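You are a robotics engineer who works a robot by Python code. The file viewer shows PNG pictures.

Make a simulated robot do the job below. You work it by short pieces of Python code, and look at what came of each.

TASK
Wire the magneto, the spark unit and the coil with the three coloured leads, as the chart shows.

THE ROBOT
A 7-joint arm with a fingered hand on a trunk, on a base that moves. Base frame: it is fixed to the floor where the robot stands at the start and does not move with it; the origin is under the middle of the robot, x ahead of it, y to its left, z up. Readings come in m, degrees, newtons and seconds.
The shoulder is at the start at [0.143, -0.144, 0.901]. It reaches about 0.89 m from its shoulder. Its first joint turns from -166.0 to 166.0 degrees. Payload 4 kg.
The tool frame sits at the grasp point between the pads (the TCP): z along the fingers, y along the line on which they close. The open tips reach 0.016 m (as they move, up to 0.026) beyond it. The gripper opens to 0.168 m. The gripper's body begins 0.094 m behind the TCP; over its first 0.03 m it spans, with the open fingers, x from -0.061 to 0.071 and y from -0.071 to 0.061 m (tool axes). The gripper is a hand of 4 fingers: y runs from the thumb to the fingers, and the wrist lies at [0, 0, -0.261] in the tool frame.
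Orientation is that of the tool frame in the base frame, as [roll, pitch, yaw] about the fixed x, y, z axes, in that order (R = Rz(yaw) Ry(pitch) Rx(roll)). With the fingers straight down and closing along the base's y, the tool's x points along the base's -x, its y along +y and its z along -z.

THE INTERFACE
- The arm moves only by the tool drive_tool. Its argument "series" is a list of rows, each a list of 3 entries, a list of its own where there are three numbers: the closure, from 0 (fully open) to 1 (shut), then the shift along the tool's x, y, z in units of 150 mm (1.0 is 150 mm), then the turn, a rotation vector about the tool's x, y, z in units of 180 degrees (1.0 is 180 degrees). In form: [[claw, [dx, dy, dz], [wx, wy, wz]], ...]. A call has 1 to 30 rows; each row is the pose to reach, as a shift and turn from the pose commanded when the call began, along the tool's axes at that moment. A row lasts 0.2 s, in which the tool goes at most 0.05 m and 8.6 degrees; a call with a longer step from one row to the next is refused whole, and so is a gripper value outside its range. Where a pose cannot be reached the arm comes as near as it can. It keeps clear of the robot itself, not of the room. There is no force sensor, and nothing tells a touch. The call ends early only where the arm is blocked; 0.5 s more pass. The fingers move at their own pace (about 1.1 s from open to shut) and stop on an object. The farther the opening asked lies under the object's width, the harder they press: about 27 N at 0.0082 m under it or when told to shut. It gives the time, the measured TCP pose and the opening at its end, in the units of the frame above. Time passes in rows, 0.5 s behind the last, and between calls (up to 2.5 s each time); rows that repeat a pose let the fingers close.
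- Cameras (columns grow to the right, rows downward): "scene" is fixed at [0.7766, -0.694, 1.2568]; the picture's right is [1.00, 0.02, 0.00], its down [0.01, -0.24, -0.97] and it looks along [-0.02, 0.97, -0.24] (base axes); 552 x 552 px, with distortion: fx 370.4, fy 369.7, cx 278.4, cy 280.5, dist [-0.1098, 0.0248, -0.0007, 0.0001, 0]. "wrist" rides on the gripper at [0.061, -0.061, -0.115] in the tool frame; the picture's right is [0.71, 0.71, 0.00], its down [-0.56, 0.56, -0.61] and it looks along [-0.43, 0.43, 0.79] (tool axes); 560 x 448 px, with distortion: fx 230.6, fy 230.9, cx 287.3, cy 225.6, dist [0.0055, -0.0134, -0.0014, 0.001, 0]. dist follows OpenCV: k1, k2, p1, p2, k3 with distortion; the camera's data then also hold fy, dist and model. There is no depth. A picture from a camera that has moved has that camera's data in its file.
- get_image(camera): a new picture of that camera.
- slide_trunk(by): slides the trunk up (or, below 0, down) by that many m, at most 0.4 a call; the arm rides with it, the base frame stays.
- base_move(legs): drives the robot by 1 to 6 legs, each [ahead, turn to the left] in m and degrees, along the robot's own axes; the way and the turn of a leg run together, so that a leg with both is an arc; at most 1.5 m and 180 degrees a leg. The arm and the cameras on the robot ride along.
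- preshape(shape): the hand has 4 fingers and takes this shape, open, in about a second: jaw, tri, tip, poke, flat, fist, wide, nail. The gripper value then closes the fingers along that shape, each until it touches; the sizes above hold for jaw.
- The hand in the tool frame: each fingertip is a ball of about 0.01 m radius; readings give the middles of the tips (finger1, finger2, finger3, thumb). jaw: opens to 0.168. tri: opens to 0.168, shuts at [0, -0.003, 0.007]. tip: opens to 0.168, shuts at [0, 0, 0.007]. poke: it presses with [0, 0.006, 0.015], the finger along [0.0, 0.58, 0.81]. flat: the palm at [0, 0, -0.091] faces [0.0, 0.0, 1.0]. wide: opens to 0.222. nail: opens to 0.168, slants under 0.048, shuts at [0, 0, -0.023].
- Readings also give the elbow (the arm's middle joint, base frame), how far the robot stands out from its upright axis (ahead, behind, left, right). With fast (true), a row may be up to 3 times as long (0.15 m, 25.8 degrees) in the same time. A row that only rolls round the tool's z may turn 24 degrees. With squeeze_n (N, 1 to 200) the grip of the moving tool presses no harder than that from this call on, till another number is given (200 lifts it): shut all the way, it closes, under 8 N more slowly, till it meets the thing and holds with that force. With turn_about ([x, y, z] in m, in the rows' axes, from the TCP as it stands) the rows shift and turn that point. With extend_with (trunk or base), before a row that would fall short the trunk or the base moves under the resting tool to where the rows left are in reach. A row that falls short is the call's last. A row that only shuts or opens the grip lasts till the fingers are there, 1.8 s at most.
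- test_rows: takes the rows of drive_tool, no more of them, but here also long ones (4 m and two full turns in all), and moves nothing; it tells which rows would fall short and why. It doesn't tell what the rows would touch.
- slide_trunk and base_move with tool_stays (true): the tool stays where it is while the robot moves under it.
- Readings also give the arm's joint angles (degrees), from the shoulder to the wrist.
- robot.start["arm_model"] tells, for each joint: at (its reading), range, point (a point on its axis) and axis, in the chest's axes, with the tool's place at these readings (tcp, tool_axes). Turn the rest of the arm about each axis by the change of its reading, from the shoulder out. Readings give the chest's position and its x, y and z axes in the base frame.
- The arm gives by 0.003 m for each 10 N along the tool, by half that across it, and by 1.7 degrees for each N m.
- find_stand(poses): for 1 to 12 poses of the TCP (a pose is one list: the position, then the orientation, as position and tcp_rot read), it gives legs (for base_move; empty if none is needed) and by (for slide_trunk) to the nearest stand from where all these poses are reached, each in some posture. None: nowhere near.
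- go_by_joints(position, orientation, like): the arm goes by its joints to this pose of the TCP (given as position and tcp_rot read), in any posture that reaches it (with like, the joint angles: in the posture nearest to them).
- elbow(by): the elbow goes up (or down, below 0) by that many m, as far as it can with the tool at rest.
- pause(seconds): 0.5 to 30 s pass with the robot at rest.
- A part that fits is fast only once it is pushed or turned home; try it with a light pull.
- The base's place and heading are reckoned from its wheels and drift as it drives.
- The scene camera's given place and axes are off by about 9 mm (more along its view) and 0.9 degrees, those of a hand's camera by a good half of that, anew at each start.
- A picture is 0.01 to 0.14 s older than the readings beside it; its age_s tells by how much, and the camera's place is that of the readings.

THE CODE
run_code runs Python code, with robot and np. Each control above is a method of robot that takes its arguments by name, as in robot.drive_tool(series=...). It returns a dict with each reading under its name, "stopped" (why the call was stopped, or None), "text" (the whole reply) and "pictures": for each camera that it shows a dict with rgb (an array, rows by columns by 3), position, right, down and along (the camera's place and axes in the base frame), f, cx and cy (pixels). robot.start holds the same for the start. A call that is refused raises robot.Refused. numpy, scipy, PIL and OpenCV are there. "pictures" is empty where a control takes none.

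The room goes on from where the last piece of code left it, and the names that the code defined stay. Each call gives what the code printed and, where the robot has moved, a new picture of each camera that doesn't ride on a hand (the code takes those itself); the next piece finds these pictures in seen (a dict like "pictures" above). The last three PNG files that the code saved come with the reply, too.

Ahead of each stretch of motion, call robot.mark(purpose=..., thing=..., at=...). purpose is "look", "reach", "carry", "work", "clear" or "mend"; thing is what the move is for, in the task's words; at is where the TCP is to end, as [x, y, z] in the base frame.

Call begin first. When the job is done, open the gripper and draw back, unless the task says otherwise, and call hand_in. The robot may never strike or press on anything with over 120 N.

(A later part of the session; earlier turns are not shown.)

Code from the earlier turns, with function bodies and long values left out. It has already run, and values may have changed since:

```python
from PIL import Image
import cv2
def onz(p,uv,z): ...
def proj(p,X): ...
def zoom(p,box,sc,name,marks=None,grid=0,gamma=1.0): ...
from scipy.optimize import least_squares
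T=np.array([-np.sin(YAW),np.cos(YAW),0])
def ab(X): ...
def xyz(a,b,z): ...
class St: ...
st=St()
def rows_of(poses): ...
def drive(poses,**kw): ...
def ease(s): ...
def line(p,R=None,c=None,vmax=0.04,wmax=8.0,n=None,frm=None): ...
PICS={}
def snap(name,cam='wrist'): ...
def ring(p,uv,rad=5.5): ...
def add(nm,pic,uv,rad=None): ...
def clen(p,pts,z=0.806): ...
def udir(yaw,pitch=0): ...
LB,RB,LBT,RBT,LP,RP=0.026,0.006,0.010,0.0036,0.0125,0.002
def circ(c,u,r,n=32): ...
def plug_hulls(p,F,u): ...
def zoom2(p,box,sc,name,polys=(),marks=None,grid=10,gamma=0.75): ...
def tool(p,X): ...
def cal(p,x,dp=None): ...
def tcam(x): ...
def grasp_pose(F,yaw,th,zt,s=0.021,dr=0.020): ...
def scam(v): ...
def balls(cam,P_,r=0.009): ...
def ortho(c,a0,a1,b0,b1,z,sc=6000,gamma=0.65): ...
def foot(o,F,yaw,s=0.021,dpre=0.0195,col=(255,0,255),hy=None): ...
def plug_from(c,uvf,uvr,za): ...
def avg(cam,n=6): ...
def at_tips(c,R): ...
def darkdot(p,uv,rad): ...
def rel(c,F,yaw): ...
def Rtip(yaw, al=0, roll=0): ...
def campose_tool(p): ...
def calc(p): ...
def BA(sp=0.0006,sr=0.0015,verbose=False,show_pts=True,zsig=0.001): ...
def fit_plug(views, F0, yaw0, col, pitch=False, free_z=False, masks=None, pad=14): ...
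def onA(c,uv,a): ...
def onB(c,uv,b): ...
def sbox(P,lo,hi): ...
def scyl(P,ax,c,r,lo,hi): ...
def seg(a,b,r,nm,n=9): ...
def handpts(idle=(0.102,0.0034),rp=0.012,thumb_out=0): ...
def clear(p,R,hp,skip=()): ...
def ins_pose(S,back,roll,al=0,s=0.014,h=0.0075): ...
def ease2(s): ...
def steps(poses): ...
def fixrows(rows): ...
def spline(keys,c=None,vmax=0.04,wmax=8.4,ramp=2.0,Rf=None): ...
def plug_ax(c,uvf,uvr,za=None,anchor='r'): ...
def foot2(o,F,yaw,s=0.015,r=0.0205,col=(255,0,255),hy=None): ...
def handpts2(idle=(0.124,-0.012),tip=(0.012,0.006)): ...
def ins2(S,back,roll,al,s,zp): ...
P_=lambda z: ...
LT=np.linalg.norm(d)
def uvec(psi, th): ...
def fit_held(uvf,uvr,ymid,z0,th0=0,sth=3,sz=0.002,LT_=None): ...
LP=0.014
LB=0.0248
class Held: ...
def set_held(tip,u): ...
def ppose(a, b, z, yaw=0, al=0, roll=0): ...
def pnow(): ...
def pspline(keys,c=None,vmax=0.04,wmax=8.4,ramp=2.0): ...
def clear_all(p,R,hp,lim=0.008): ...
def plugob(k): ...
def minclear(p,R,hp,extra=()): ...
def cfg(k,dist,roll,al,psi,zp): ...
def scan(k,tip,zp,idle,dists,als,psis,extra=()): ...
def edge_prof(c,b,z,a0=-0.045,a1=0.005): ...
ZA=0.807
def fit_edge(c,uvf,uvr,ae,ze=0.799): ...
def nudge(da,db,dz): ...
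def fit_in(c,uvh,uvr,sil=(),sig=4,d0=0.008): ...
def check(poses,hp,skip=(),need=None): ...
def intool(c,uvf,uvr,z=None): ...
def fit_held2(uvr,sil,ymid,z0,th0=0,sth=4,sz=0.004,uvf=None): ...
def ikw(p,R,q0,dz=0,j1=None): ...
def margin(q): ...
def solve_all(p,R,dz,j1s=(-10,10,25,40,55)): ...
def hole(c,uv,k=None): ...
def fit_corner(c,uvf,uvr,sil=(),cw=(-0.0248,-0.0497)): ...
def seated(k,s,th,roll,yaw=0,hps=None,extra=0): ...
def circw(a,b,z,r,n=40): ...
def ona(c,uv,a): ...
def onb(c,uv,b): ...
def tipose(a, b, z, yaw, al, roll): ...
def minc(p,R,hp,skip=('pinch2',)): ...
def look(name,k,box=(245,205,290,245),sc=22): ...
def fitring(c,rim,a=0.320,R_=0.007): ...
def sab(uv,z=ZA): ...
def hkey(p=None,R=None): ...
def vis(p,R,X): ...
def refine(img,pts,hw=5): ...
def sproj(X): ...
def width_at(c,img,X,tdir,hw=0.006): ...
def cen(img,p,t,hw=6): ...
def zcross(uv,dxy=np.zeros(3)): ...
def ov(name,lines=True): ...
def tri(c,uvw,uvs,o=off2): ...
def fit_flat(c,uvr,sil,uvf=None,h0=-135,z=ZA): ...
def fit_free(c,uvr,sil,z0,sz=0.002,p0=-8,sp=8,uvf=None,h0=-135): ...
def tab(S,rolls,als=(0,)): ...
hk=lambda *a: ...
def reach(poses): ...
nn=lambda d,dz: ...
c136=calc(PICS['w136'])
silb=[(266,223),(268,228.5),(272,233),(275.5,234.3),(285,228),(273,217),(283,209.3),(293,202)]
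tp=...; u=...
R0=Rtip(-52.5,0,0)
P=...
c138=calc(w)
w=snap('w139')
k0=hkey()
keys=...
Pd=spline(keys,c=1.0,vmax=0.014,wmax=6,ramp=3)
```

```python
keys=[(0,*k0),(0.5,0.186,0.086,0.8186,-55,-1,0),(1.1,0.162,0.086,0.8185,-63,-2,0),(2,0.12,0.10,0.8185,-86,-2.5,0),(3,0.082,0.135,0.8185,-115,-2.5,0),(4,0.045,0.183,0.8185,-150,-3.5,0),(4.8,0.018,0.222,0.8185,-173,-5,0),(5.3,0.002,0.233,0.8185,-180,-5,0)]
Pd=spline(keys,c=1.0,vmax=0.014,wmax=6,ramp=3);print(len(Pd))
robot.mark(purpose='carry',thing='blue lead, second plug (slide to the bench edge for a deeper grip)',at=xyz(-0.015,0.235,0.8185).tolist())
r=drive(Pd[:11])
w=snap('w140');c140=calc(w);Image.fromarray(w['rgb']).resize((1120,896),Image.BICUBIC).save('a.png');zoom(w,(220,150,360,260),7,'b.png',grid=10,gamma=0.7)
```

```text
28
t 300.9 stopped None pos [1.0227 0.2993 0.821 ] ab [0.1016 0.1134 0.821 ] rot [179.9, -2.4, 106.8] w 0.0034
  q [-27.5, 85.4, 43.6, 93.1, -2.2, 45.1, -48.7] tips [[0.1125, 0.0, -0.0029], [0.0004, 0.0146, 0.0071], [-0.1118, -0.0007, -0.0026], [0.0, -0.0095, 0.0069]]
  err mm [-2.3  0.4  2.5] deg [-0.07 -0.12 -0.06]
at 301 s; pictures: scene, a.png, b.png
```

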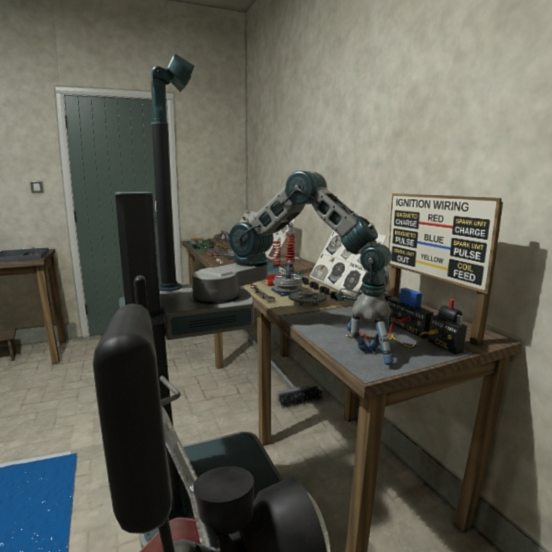

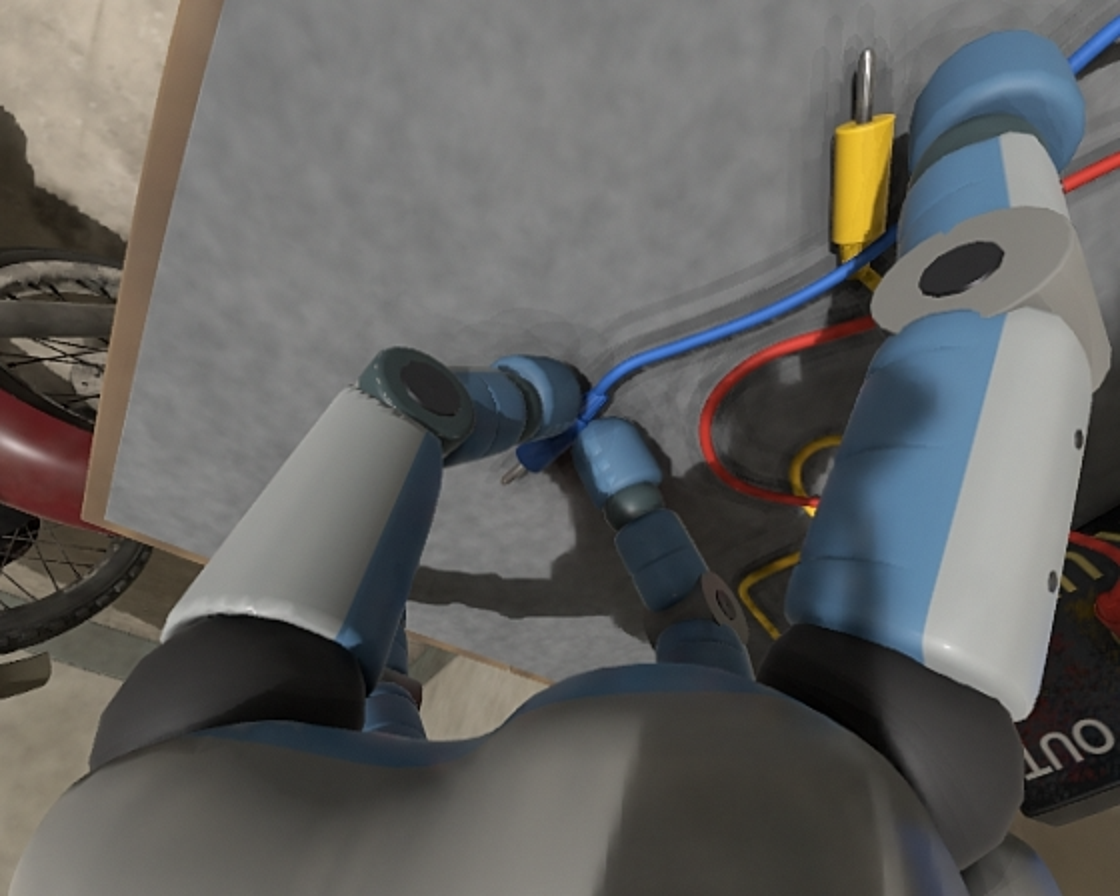

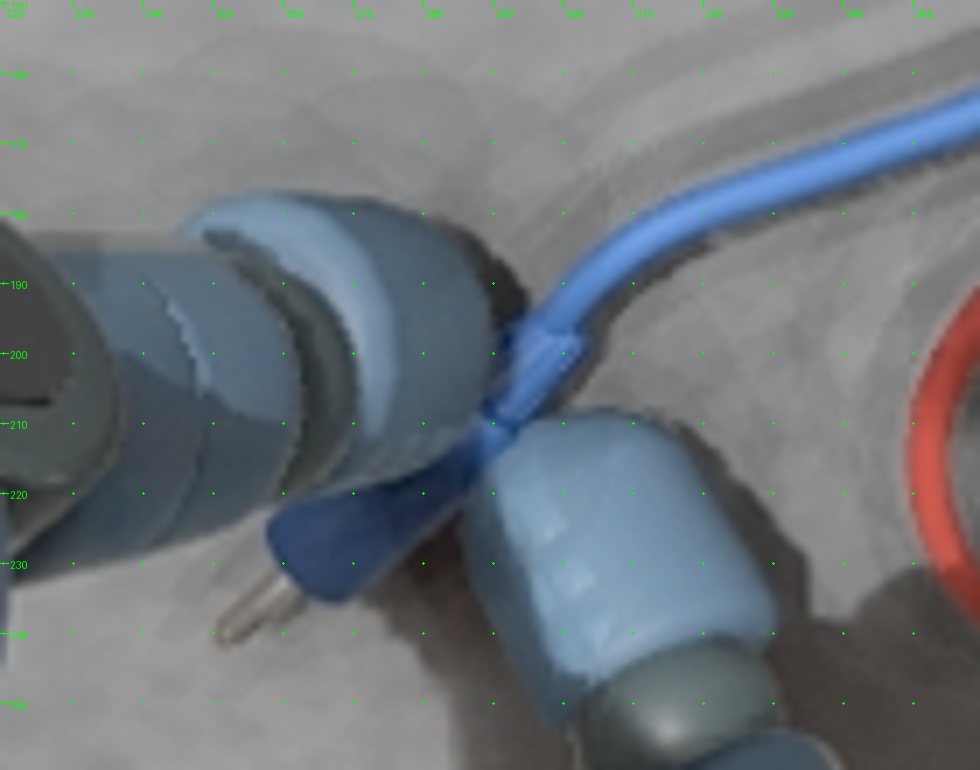

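```python
r=drive(Pd[11:21])
w=snap('w141');c141=calc(w);Image.fromarray(w['rgb']).resize((1120,896),Image.BICUBIC).save('a.png');zoom(w,(220,150,360,260),7,'b.png',grid=10,gamma=0.7)
s=avg('scene',4);zoom(s,(310,290,430,370),8,'c.png',gamma=0.7,grid=10)
```

```text
t 303.4 stopped None pos [0.9392 0.3406 0.8214] ab [0.0427 0.1855 0.8214] rot [179.4, -3.7, 51.8] w 0.0032
  q [-37.8, 99.6, 31.2, 115.6, -4.3, 32.5, 3.0] tips [[0.1125, 0.0, -0.0029], [-0.0003, 0.0143, 0.0066], [-0.1118, -0.0007, -0.0026], [-0.0002, -0.0056, 0.0049]]
  err mm [ 1.  -1.1  2.9] deg [-0.31 -0.52 -0.09]
at 304 s; pictures: scene, a.png, b.png, c.png
```

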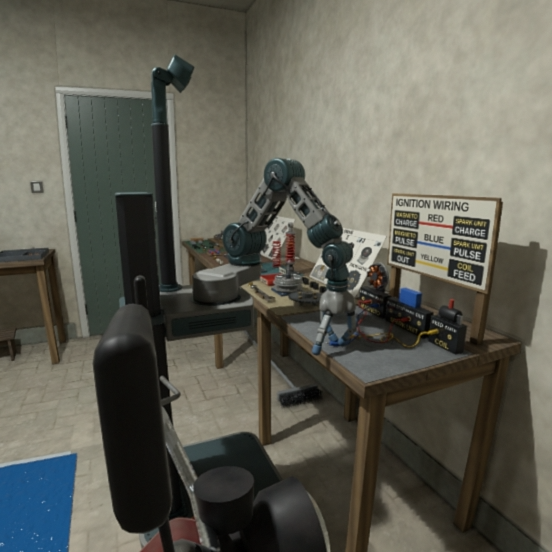

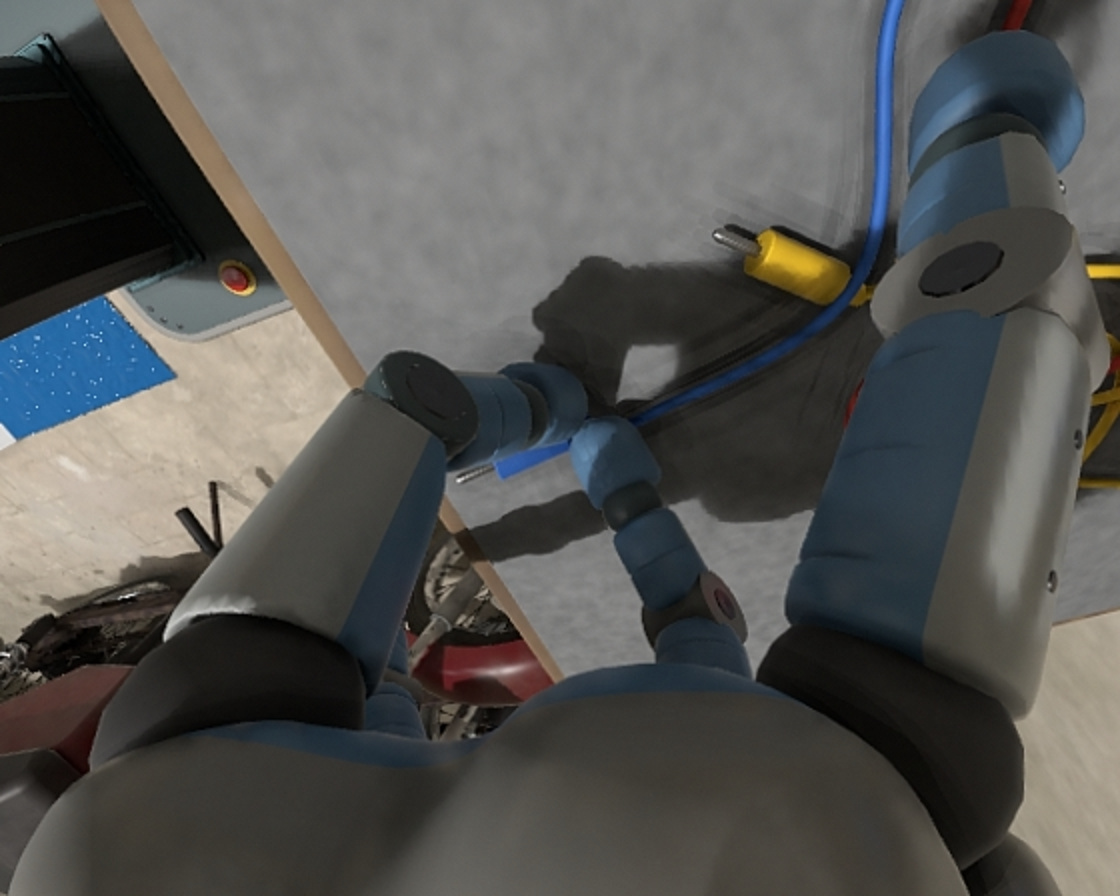

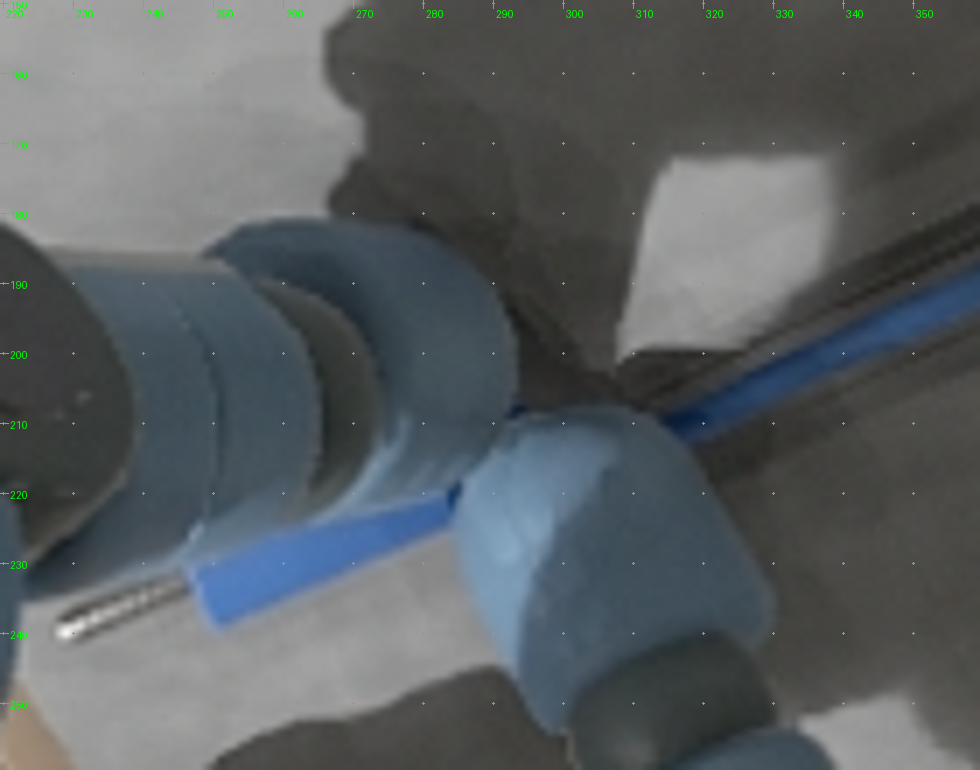

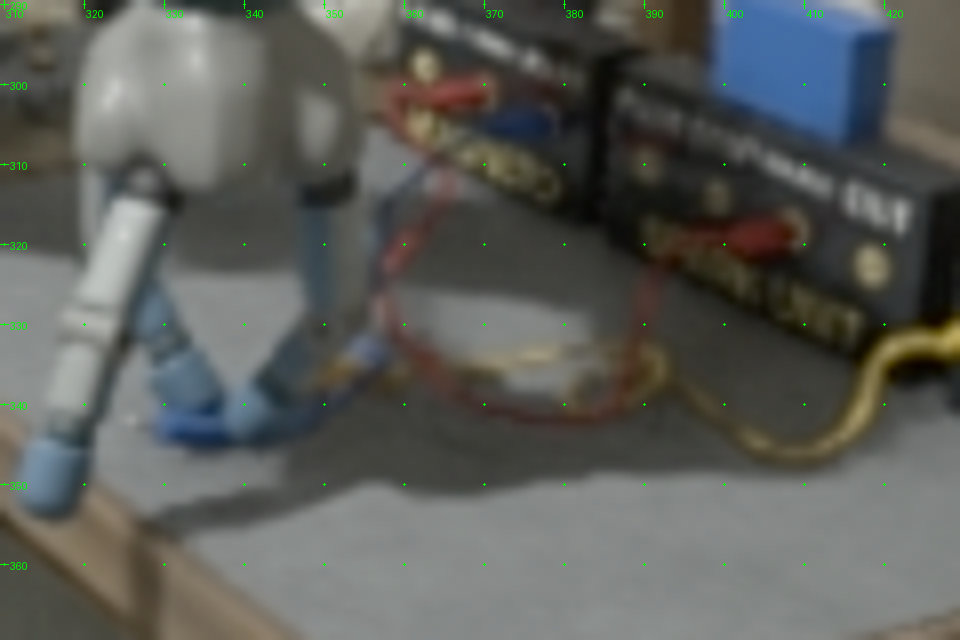

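```python
tipw=onz(c141,(227.3,240.3),ZA);pf=onz(c141,(247,233.3),ZA);print(ab(tipw),ab(pf))
e1=onz(c141,(252,239),0.803);e2=onz(c141,(284,225),0.803);d=ab(e1)-ab(e2);print('edge heading',np.degrees(np.arctan2(d[1],d[0])))
im,d,px,sc=ortho(c141,-0.04,0.18,0.12,0.30,ZA,sc=4500);im.save('a.png')
for uv in [(50,0),(110,100),(178,190),(245,283)]:print('wood',ab(onz(c141,uv,0.799)))
print(ab(c141['t']),hkey())
```

```text
[-0.0044  0.1712  0.807 ] [0.0113 0.1723 0.807 ]
edge heading -171.0933051298991
wood [-0.0215  0.3116  0.799 ]
wood [-0.0232  0.2699  0.799 ]
wood [-0.0193  0.2143  0.799 ]
wood [-0.0158  0.1161  0.799 ]
[0.0426 0.1856 0.8218] [np.float64(0.042197572235969955), np.float64(0.18701365516207696), np.float64(0.8185), np.float64(-152.54915455219293), np.float64(-3.6274271092142376), np.float64(0.0)]
at 304 s; pictures: a.png
```

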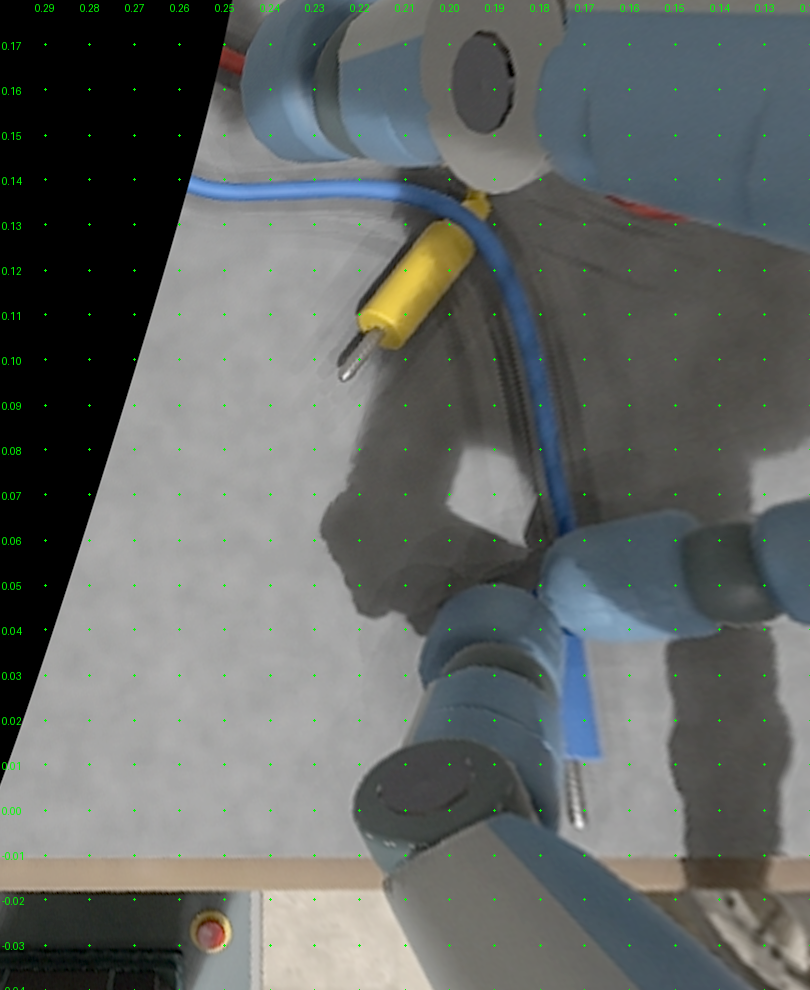

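```python
robot.mark(purpose='mend',thing='blue lead, second plug (pinch slid off onto the boot)',at=xyz(0.029,0.174,0.8188).tolist())
k0=hkey()
r=drive([(nudge(0,0,0.005),st.R,0.87),(nudge(0,0,0.009),st.R,0.87)],squeeze_n=3)
k0=hkey()
keys=[(0,*k0),(1,0.034,0.178,0.8295,-166,-4,0),(1.6,0.0295,0.1745,0.829,-174,-4,0)]
P=spline(keys,c=0.88,vmax=0.014,wmax=8,ramp=1.5);steps(P);print(reach(P))
r=drive(P)
w=snap('w142');c142=calc(w);wa=avg('wrist',3);zoom(wa,(220,150,360,260),7,'a.png',grid=10,gamma=0.7)
```

```text
t 304.4 stopped None pos [0.937  0.3432 0.8292] ab [0.0417 0.1888 0.8292] rot [-179.8, -3.5, 51.8] w 0.0208
  q [-37.7, 99.4, 30.2, 115.7, -4.3, 34.2, 3.3] tips [[0.1228, 0.0003, -0.0118], [-0.0006, 0.0198, 0.0069], [-0.1227, -0.0002, -0.0127], [0.0, -0.0192, 0.0065]]
  err mm [-1.2  1.5  1.7] deg [ 0.02  0.24 -0.04]
max step 0.0054 6.1
every row is in reach

t 305.9 stopped None pos [0.9302 0.3253 0.8302] ab [0.0281 0.1753 0.8302] rot [179.8, -3.9, 30.2] w 0.0198
  q [-35.6, 100.5, 28.8, 117.7, -4.3, 32.0, 21.6] tips [[0.1234, -0.0001, -0.0122], [-0.0006, 0.0198, 0.0069], [-0.1229, 0.0002, -0.0121], [0.0004, -0.0189, 0.0072]]
  err mm [-1.6  0.2  1.2] deg [-0.22 -0.01 -0.21]
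at 306 s; pictures: scene, a.png
```

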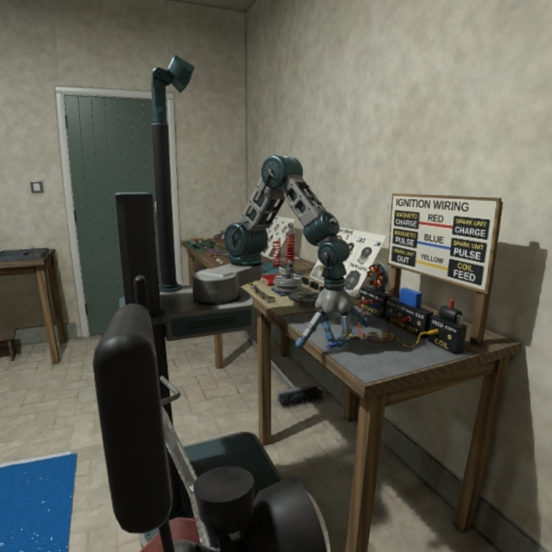

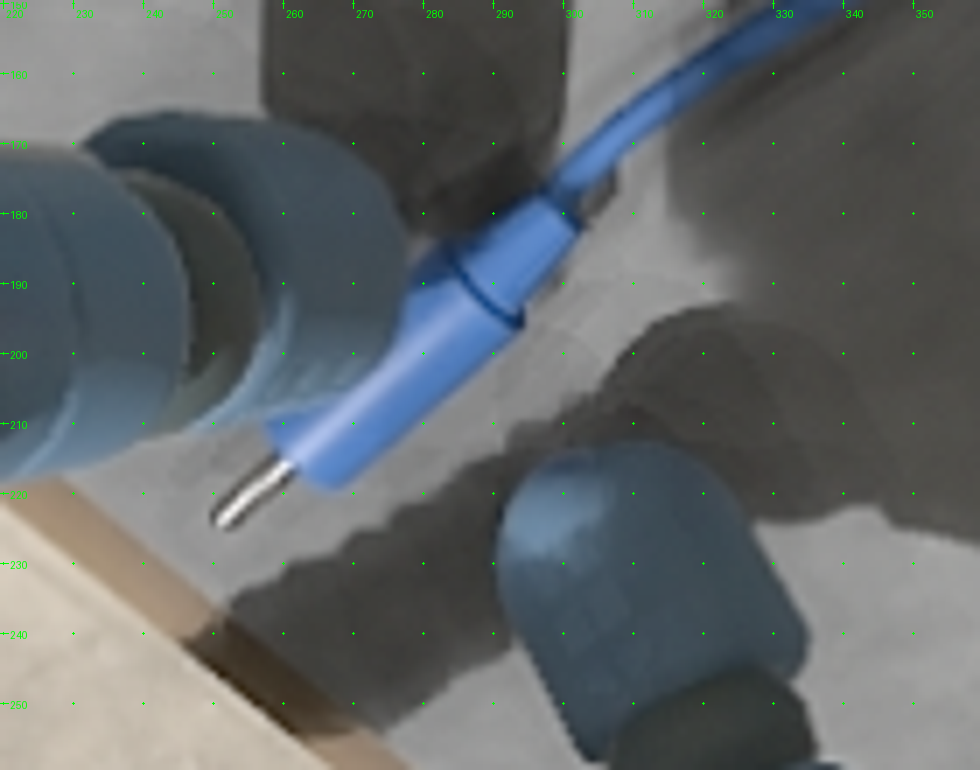

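```python
tp,u,hdg=fit_flat(c142,(299.8,179),[(257.3,211.5),(267,219.7),(275,213),(285,204.5),(294,196.3),(281,186.3)],uvf=(250.7,224.3),h0=-175)
m=tp-u*(LP+0.017);print(np.round((m-c142['t'])@c142['Rtc']*1000,1),ab(m),ab(c142['t']))
dl=(ab(m)-ab(c142['t']))[:2];print(dl)
p1=xyz(ab(st.p)[0]+dl[0],ab(st.p)[1]+dl[1],0.8187);R0=Rtip(hdg,-4,0)
r=drive(line(p1,R0,0.885,n=3))
w=snap('w143');c143=calc(w);zoom(w,(220,150,360,260),7,'a.png',grid=10,gamma=0.7)
d=(m-c143['t'])@c143['Rtc'];print(np.round(d*1000,1))
if abs(d[1])<0.003:
    r=drive([(st.p,st.R,1.0)],squeeze_n=3)
    w=snap('w144');c144=calc(w);zoom(w,(220,150,360,260),7,'b.png',grid=10,gamma=0.7)
```

```text
tip [-0.004   0.1747  0.807 ] heading -175.0 s14 [0.0239 0.1771 0.807 ] [-0.5  1.4 -1.1 -0.5  0.9  0.5  0.8  2.3 -0.8  0.4]
[-2.  -2.2 23.1] [0.0269 0.1774 0.807 ] [0.0275 0.1752 0.8302]
[-0.0006  0.0022]
t 306.9 stopped None pos [0.9293 0.3272 0.8195] ab [0.0281 0.1774 0.8195] rot [179.8, -3.9, 29.2] w 0.0199
  q [-35.8, 100.5, 30.2, 118.4, -4.2, 30.0, 22.6] tips [[0.1234, -0.0001, -0.0122], [-0.0006, 0.0189, 0.0072], [-0.1229, 0.0002, -0.0121], [0.0004, -0.0189, 0.0072]]
  err mm [-1.   0.4  0.8] deg [-0.22 -0.01 -0.18]
[-1.  -0.1 12.8]
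t 307.6 stopped None pos [0.9292 0.327  0.8199] ab [0.0279 0.1773 0.8199] rot [179.7, -3.9, 29.1] w 0.006
  q [-35.9, 100.5, 30.1, 118.4, -4.1, 29.9, 22.7] tips [[0.1234, -0.0001, -0.0122], [0.0002, 0.015, 0.0071], [-0.1229, 0.0002, -0.0121], [-0.0002, -0.0121, 0.0067]]
  err mm [-1.1  0.2  1.2] deg [-0.31 -0.06 -0.28]
at 308 s; pictures: scene, a.png, b.png
```

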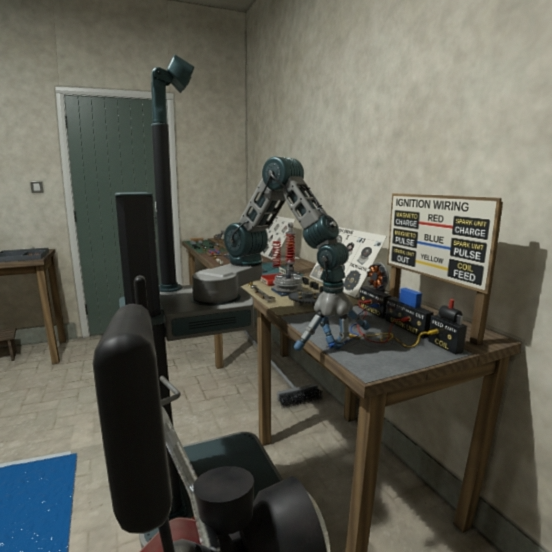

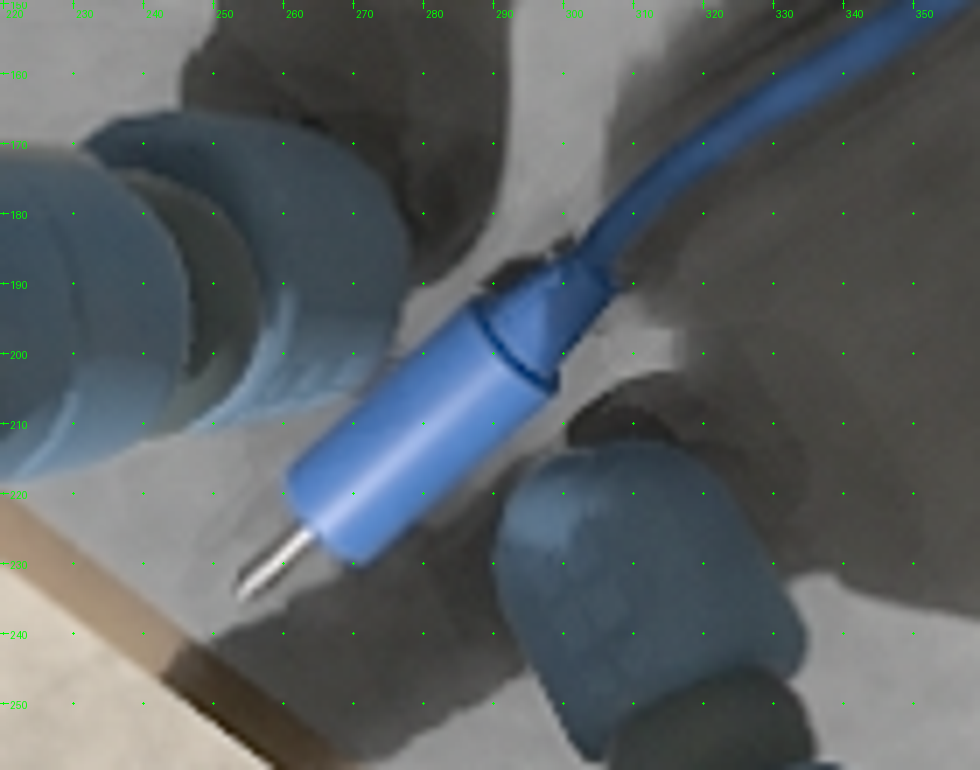

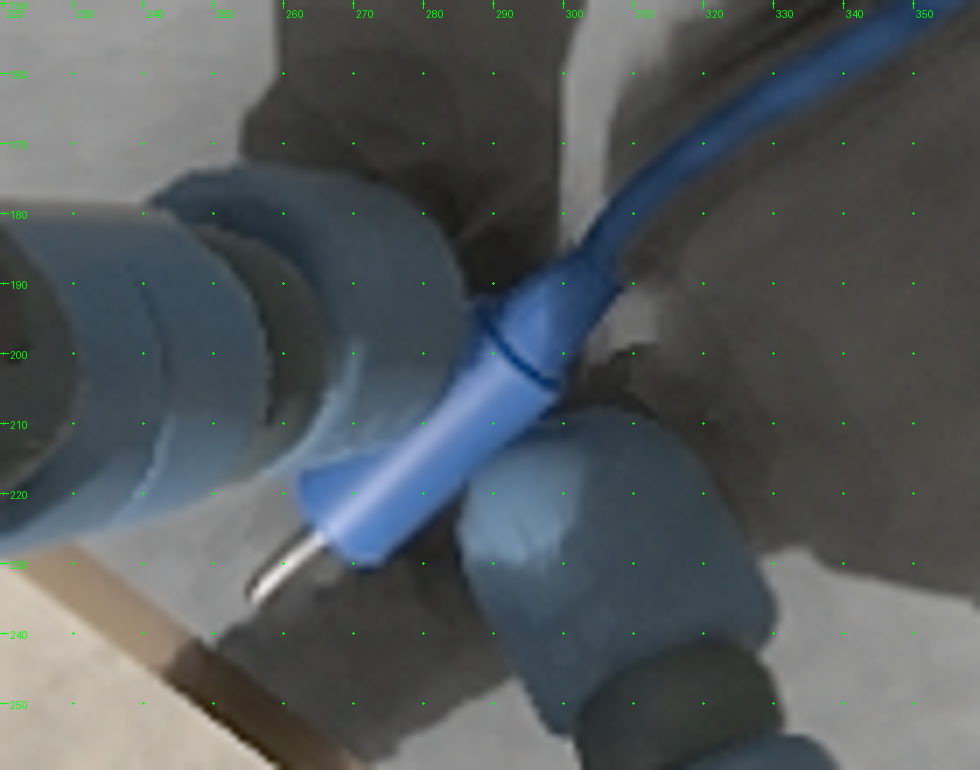

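```python
robot.mark(purpose='carry',thing='blue lead, second plug (slide to the bench edge for a deeper grip)',at=xyz(-0.018,0.225,0.8185).tolist())
k0=hkey()
keys=[(0,*k0),(1,0.014,0.204,0.8187,-177,-5,0),(1.8,-0.003,0.2235,0.8187,-179,-6,0)]
P=spline(keys,c=1.0,vmax=0.011,wmax=6,ramp=2.5);print(len(P));print(reach(P))
r=drive(P)
w=snap('w145');c145=calc(w);Image.fromarray(w['rgb']).resize((1120,896),Image.BICUBIC).save('a.png');zoom(w,(220,150,360,260),7,'b.png',grid=10,gamma=0.7)
s=avg('scene',4);zoom(s,(300,290,420,370),8,'c.png',gamma=0.7,grid=10)
```

```text
8
every row is in reach

t 309.7 stopped None pos [0.8818 0.356  0.8216] ab [-0.0032  0.2233  0.8216] rot [179.8, -6.2, 25.5] w 0.0043
  q [-44.8, 111.7, 26.0, 127.5, -6.1, 23.9, 24.6] tips [[0.1166, 0.0, -0.0052], [-0.0002, 0.0131, 0.0071], [-0.1107, -0.0002, -0.0036], [-0.0001, -0.0104, 0.0074]]
  err mm [-0.1 -0.3  2.9] deg [-0.09 -0.27  0.08]
at 310 s; pictures: scene, a.png, b.png, c.png
```

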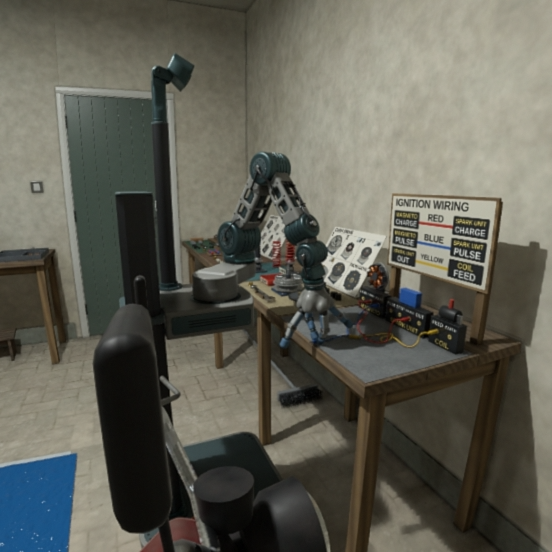

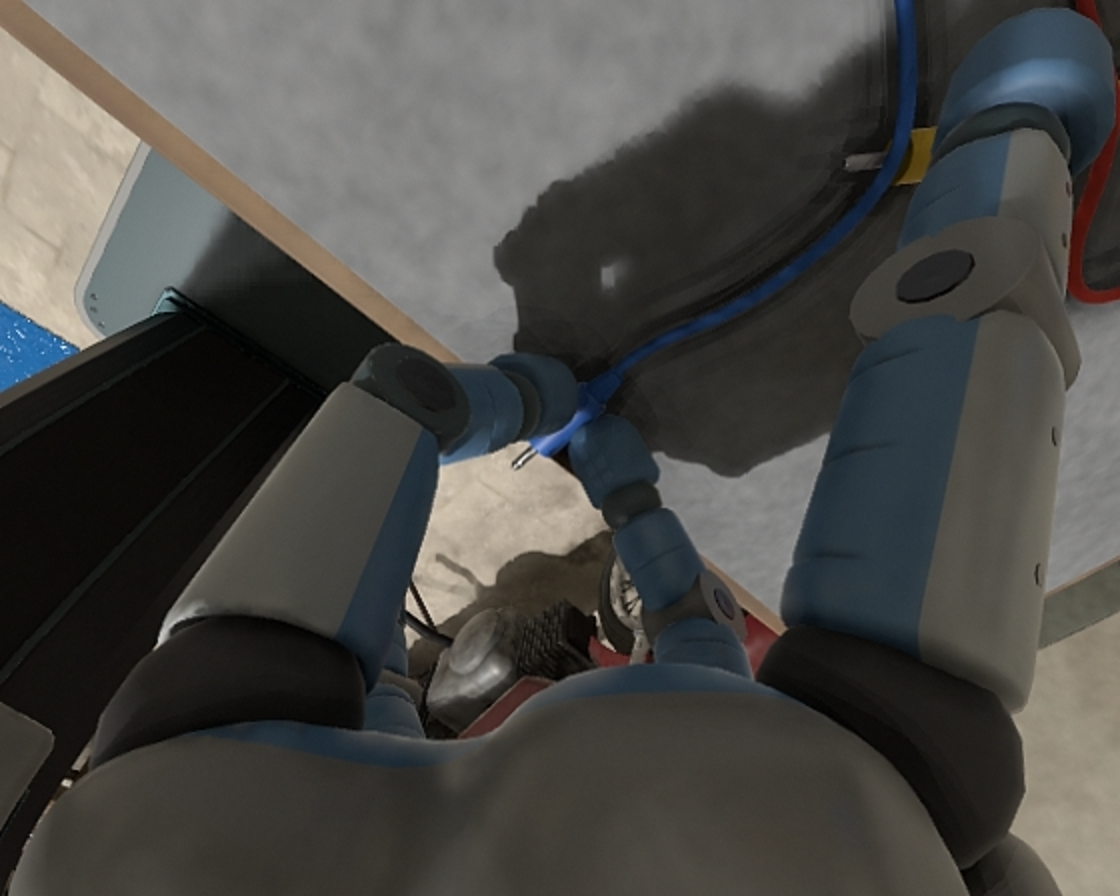

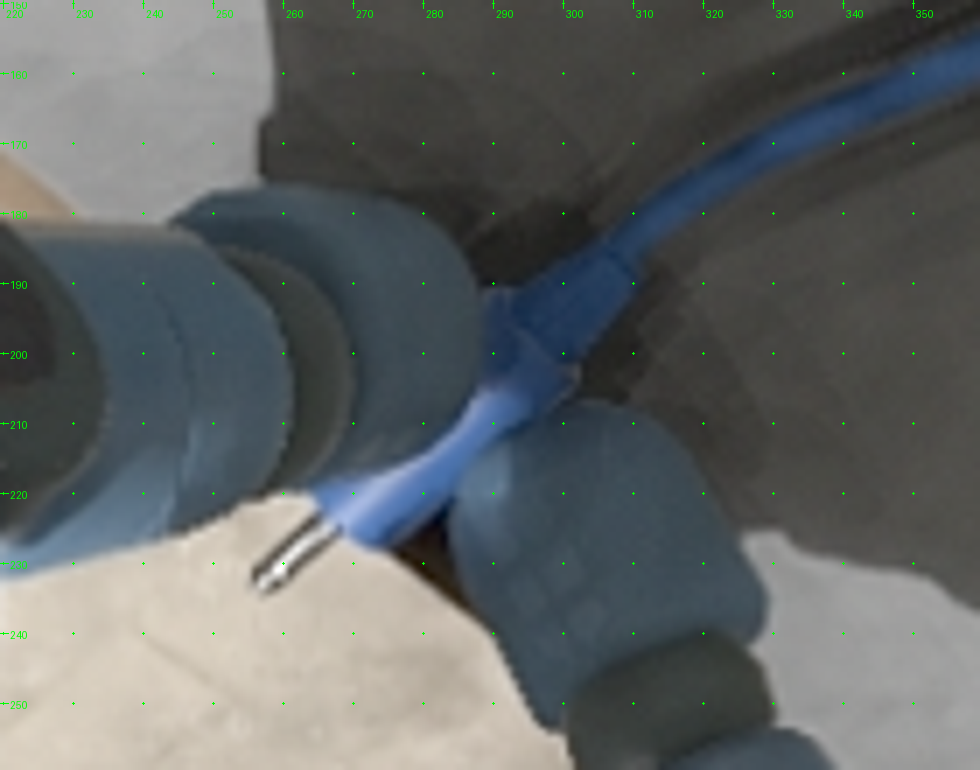

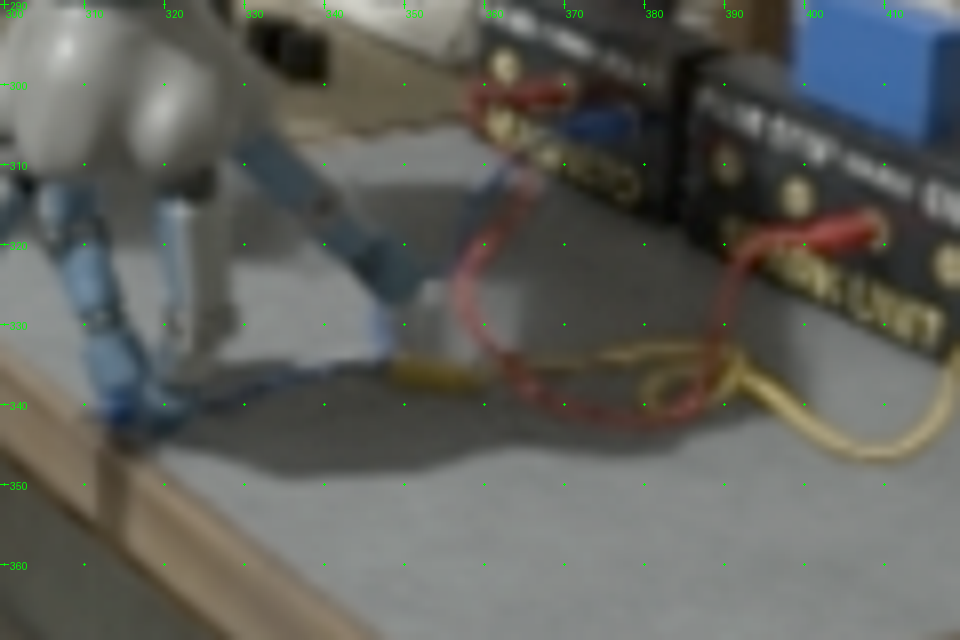

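```python
f,r_=intool(c145,(256.6,232.8),(308.3,187))
for uv in [(277,228.6),(287,236.6)]:print('wood',ab(onz(c145,uv,0.799)))
im,d,px,sc=ortho(c145,-0.05,0.03,0.17,0.29,0.799,sc=8000);im.save('a.png')
print(ab(c145['t']),hkey())
for k in PICS:
    t=ab(PICS[k]['tcp'])
    if t[0]<-0.01 and t[1]>0.15:print(k,t,PICS[k]['tips'][[1,3]].tolist(),np.round(hkey(PICS[k]['tcp'],PICS[k]['Rt'])[3:],1))
```

```text
tip [-28.9   1.2  11.6] boot [18.8  2.4 16.7] len 48.0 heading 179.7 s 14.9 [-0.0315  0.2224  0.807 ]
wood [-0.0231  0.2103  0.799 ]
wood [-0.0232  0.1996  0.799 ]
[-0.004   0.2242  0.8216] [np.float64(-0.0030000000000000955), np.float64(0.2235), np.float64(0.8187), np.float64(-178.99999999999997), np.float64(-6.000000000000009), np.float64(1.2722218725854067e-14)]
w2 [-0.0166  0.3864  1.0891] [[-0.0001, 0.0929, 0.0071], [0.0001, -0.0926, 0.0077]] [-44.8   0.2   0.2]
Traceback (most recent call last):
  File "code248", line 6, in <module>
    t=ab(PICS[k]['tcp'])
         ~~~~~~~^^^^^^^
KeyError: 'tcp'
at 310 s; pictures: a.png
```

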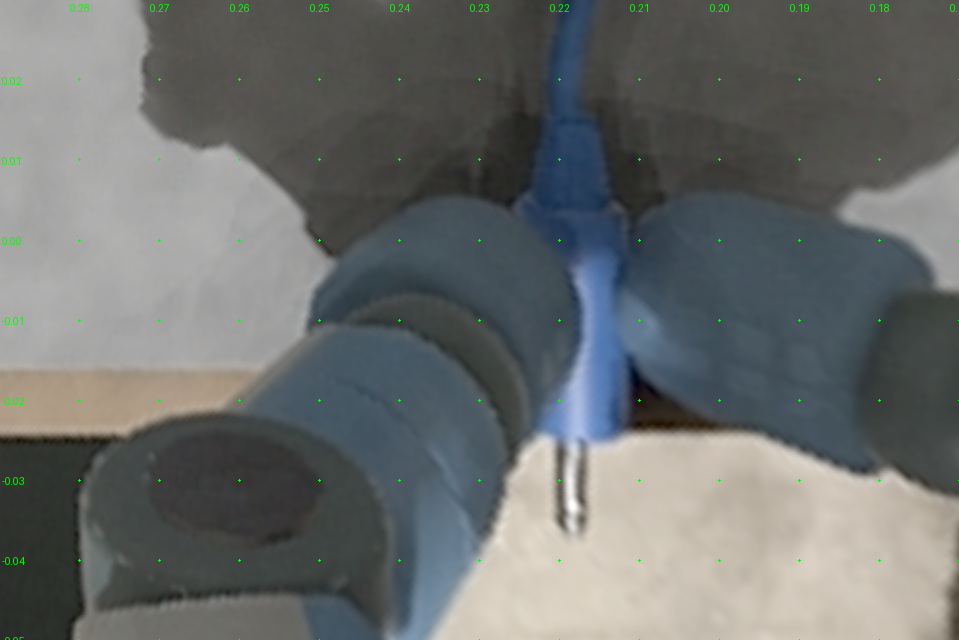

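```python
P=line(nudge(-0.0165,0,-0.0004),Rtip(-179.5,-6,0),1.0,n=5);print(reach(P))
r=drive(P)
w=snap('w146');c146=calc(w);wa=avg('wrist',3);zoom(wa,(240,170,335,250),10,'a.png',grid=5,gamma=0.7)
im,d,px,sc=ortho(c146,-0.06,0.02,0.17,0.29,0.799,sc=8000);im.save('b.png')
```

```text
every row is in reach

t 311.4 stopped None pos [0.8644 0.3498 0.8212] ab [-0.0217  0.2248  0.8212] rot [-180.0, -6.0, 24.7] w 0.0042
  q [-44.5, 114.4, 25.2, 129.5, -6.1, 23.1, 22.3] tips [[0.1166, 0.0, -0.0052], [-0.0002, 0.0131, 0.0071], [-0.1107, -0.0002, -0.0036], [-0.0001, -0.0104, 0.0074]]
  err mm [-2.5  0.3  2.9] deg [ 0.   0.  -0.2]
at 311 s; pictures: scene, a.png, b.png
```

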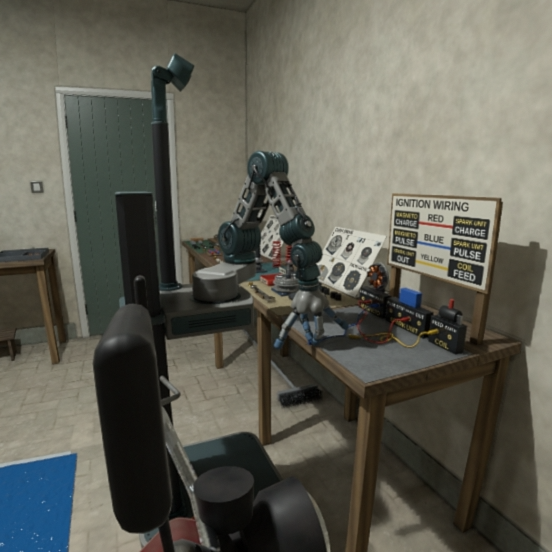

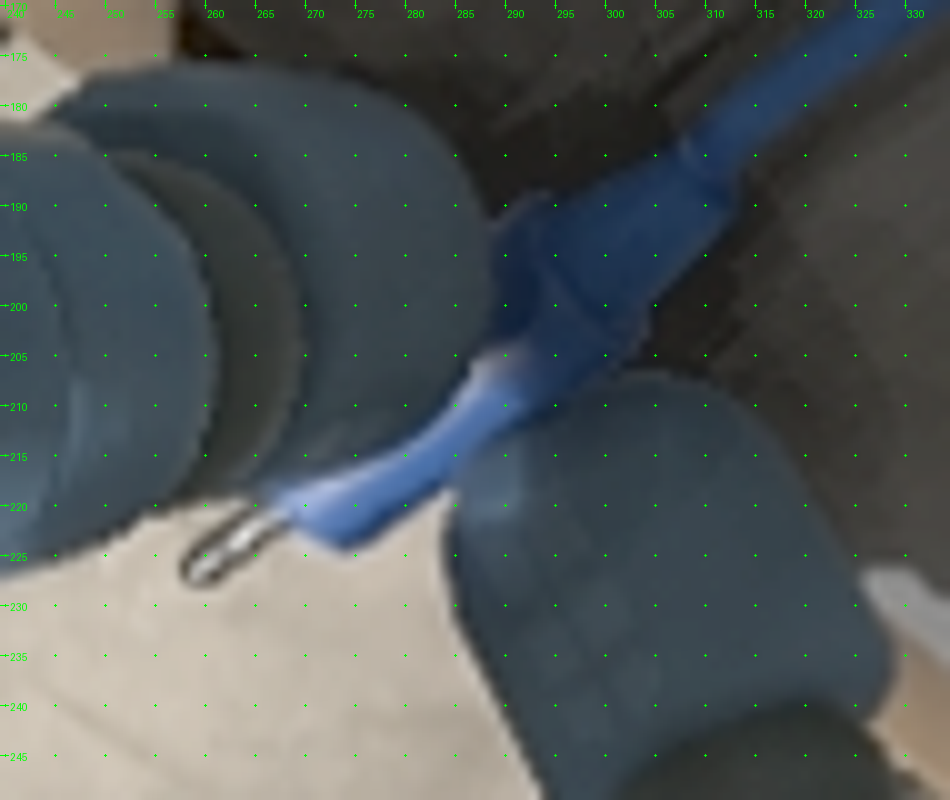

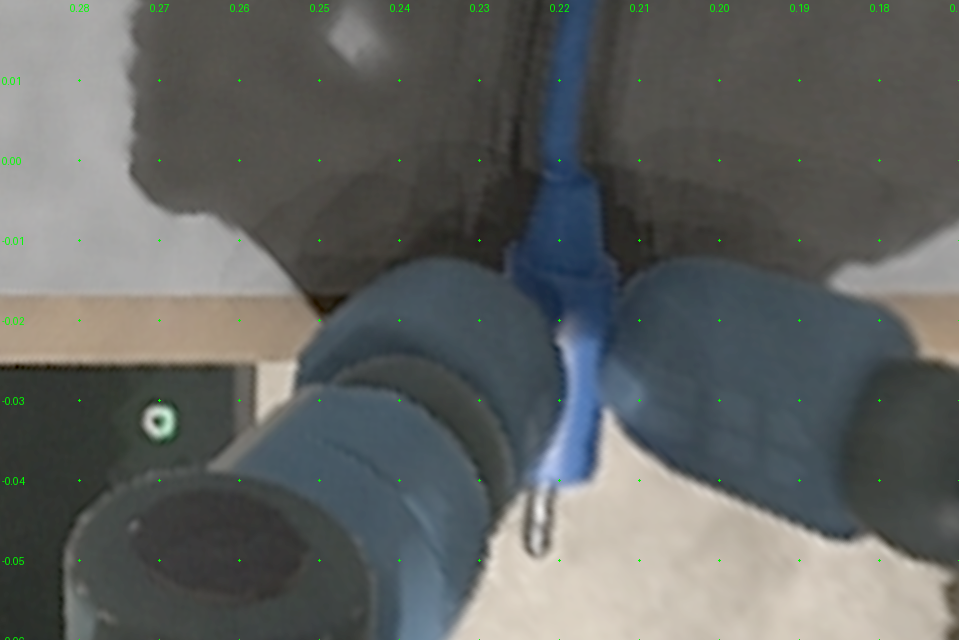

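```python
def fit_e(c,uvf,uvr,ae,sil=()):
    E=xyz(ae,0.22,0.799)
    def f(v):
        u=udir(v[3],v[4]);tip=xyz(*v[:3]);n=np.cross(u,T);n/=np.linalg.norm(n);n*=np.sign(n[2])
        q=proj(c,np.r_[circ(tip-LP*u,u,RB*0.985,64),circ(tip-(LP+LB)*u,u,RB*0.985,64)]).astype(np.float32);hl=cv2.convexHull(q)
        return np.r_[(proj(c,tip)[0]-uvf)/0.6,(proj(c,tip-LT*u)[0]-uvr)/0.7,[cv2.pointPolygonTest(hl,(float(p[0]),float(p[1])),True)/0.5 for p in sil],((tip-E)@n-RB)/0.0006]
    Hs=np.diag([1e-4,1e-4,1e-4,.2,.2])
    s_=least_squares(f,[-0.05,0.222,0.8,180,-12],x_scale=[.001,.001,.001,1,1],jac=lambda v:np.array([(f(v+h)-f(v-h))/(2*h.sum()) for h in Hs]).T);v=s_.x;u=udir(v[3],v[4]);tip=xyz(*v[:3])
    print('tip',np.round(v[:3],4),'yaw %.1f pitch %.1f'%tuple(v[3:]),'edge at s %.1f'%(((tip-E)@u-LP)*1000),'s5',ab(tip-u*(LP+.005)),np.round(s_.fun,1));return tip,u
tp,u=fit_e(c146,(259,226.6),(310.7,186.3),-0.0252,sil=[(274,224.6),(280,221.3),(303.5,203.5),(291,190)])
zoom2(wa,(240,170,335,250),10,'a.png',polys=plug_hulls(c146,tp-u*LP,u));print(ab(c146['t']))
```

```text
tip [-0.0478  0.2238  0.8009] yaw 180.3 pitch -10.6 edge at s 7.8 s5 [-0.0291  0.2239  0.8044] [-0.3  0.6 -0.5  0.4 -1.3  0.3  0.6  0.3  0.1]
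[-0.0221  0.2255  0.821 ]
at 311 s; pictures: a.png
```

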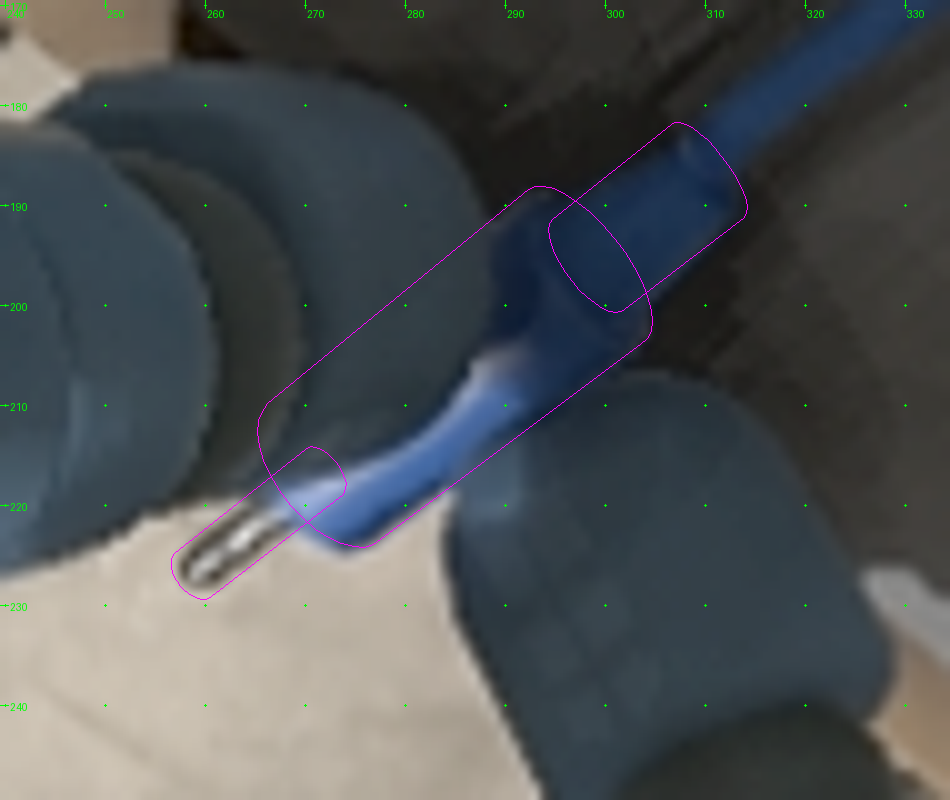

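```python
r=drive(line(nudge(-0.0032,0,0),n=2))
w=snap('w147');c147=calc(w);wa=avg('wrist',3);zoom(wa,(240,170,335,250),10,'a.png',grid=5,gamma=0.7)
im,d,px,sc=ortho(c147,-0.06,0.02,0.17,0.29,0.799,sc=8000);im.save('b.png');print(ab(c147['t']))
```

```text
t 312.0 stopped None pos [0.8619 0.3482 0.82  ] ab [-0.0246  0.2244  0.82  ] rot [-180.0, -6.0, 24.7] w 0.0042
  q [-44.4, 114.9, 25.1, 129.7, -6.1, 23.0, 21.9] tips [[0.1166, 0.0, -0.0052], [-0.0002, 0.0131, 0.0071], [-0.1107, -0.0002, -0.0036], [-0.0001, -0.0104, 0.0074]]
  err mm [-2.1  0.   1.7] deg [ 0.   0.  -0.2]
[-0.0243  0.2248  0.8201]
at 312 s; pictures: scene, a.png, b.png
```

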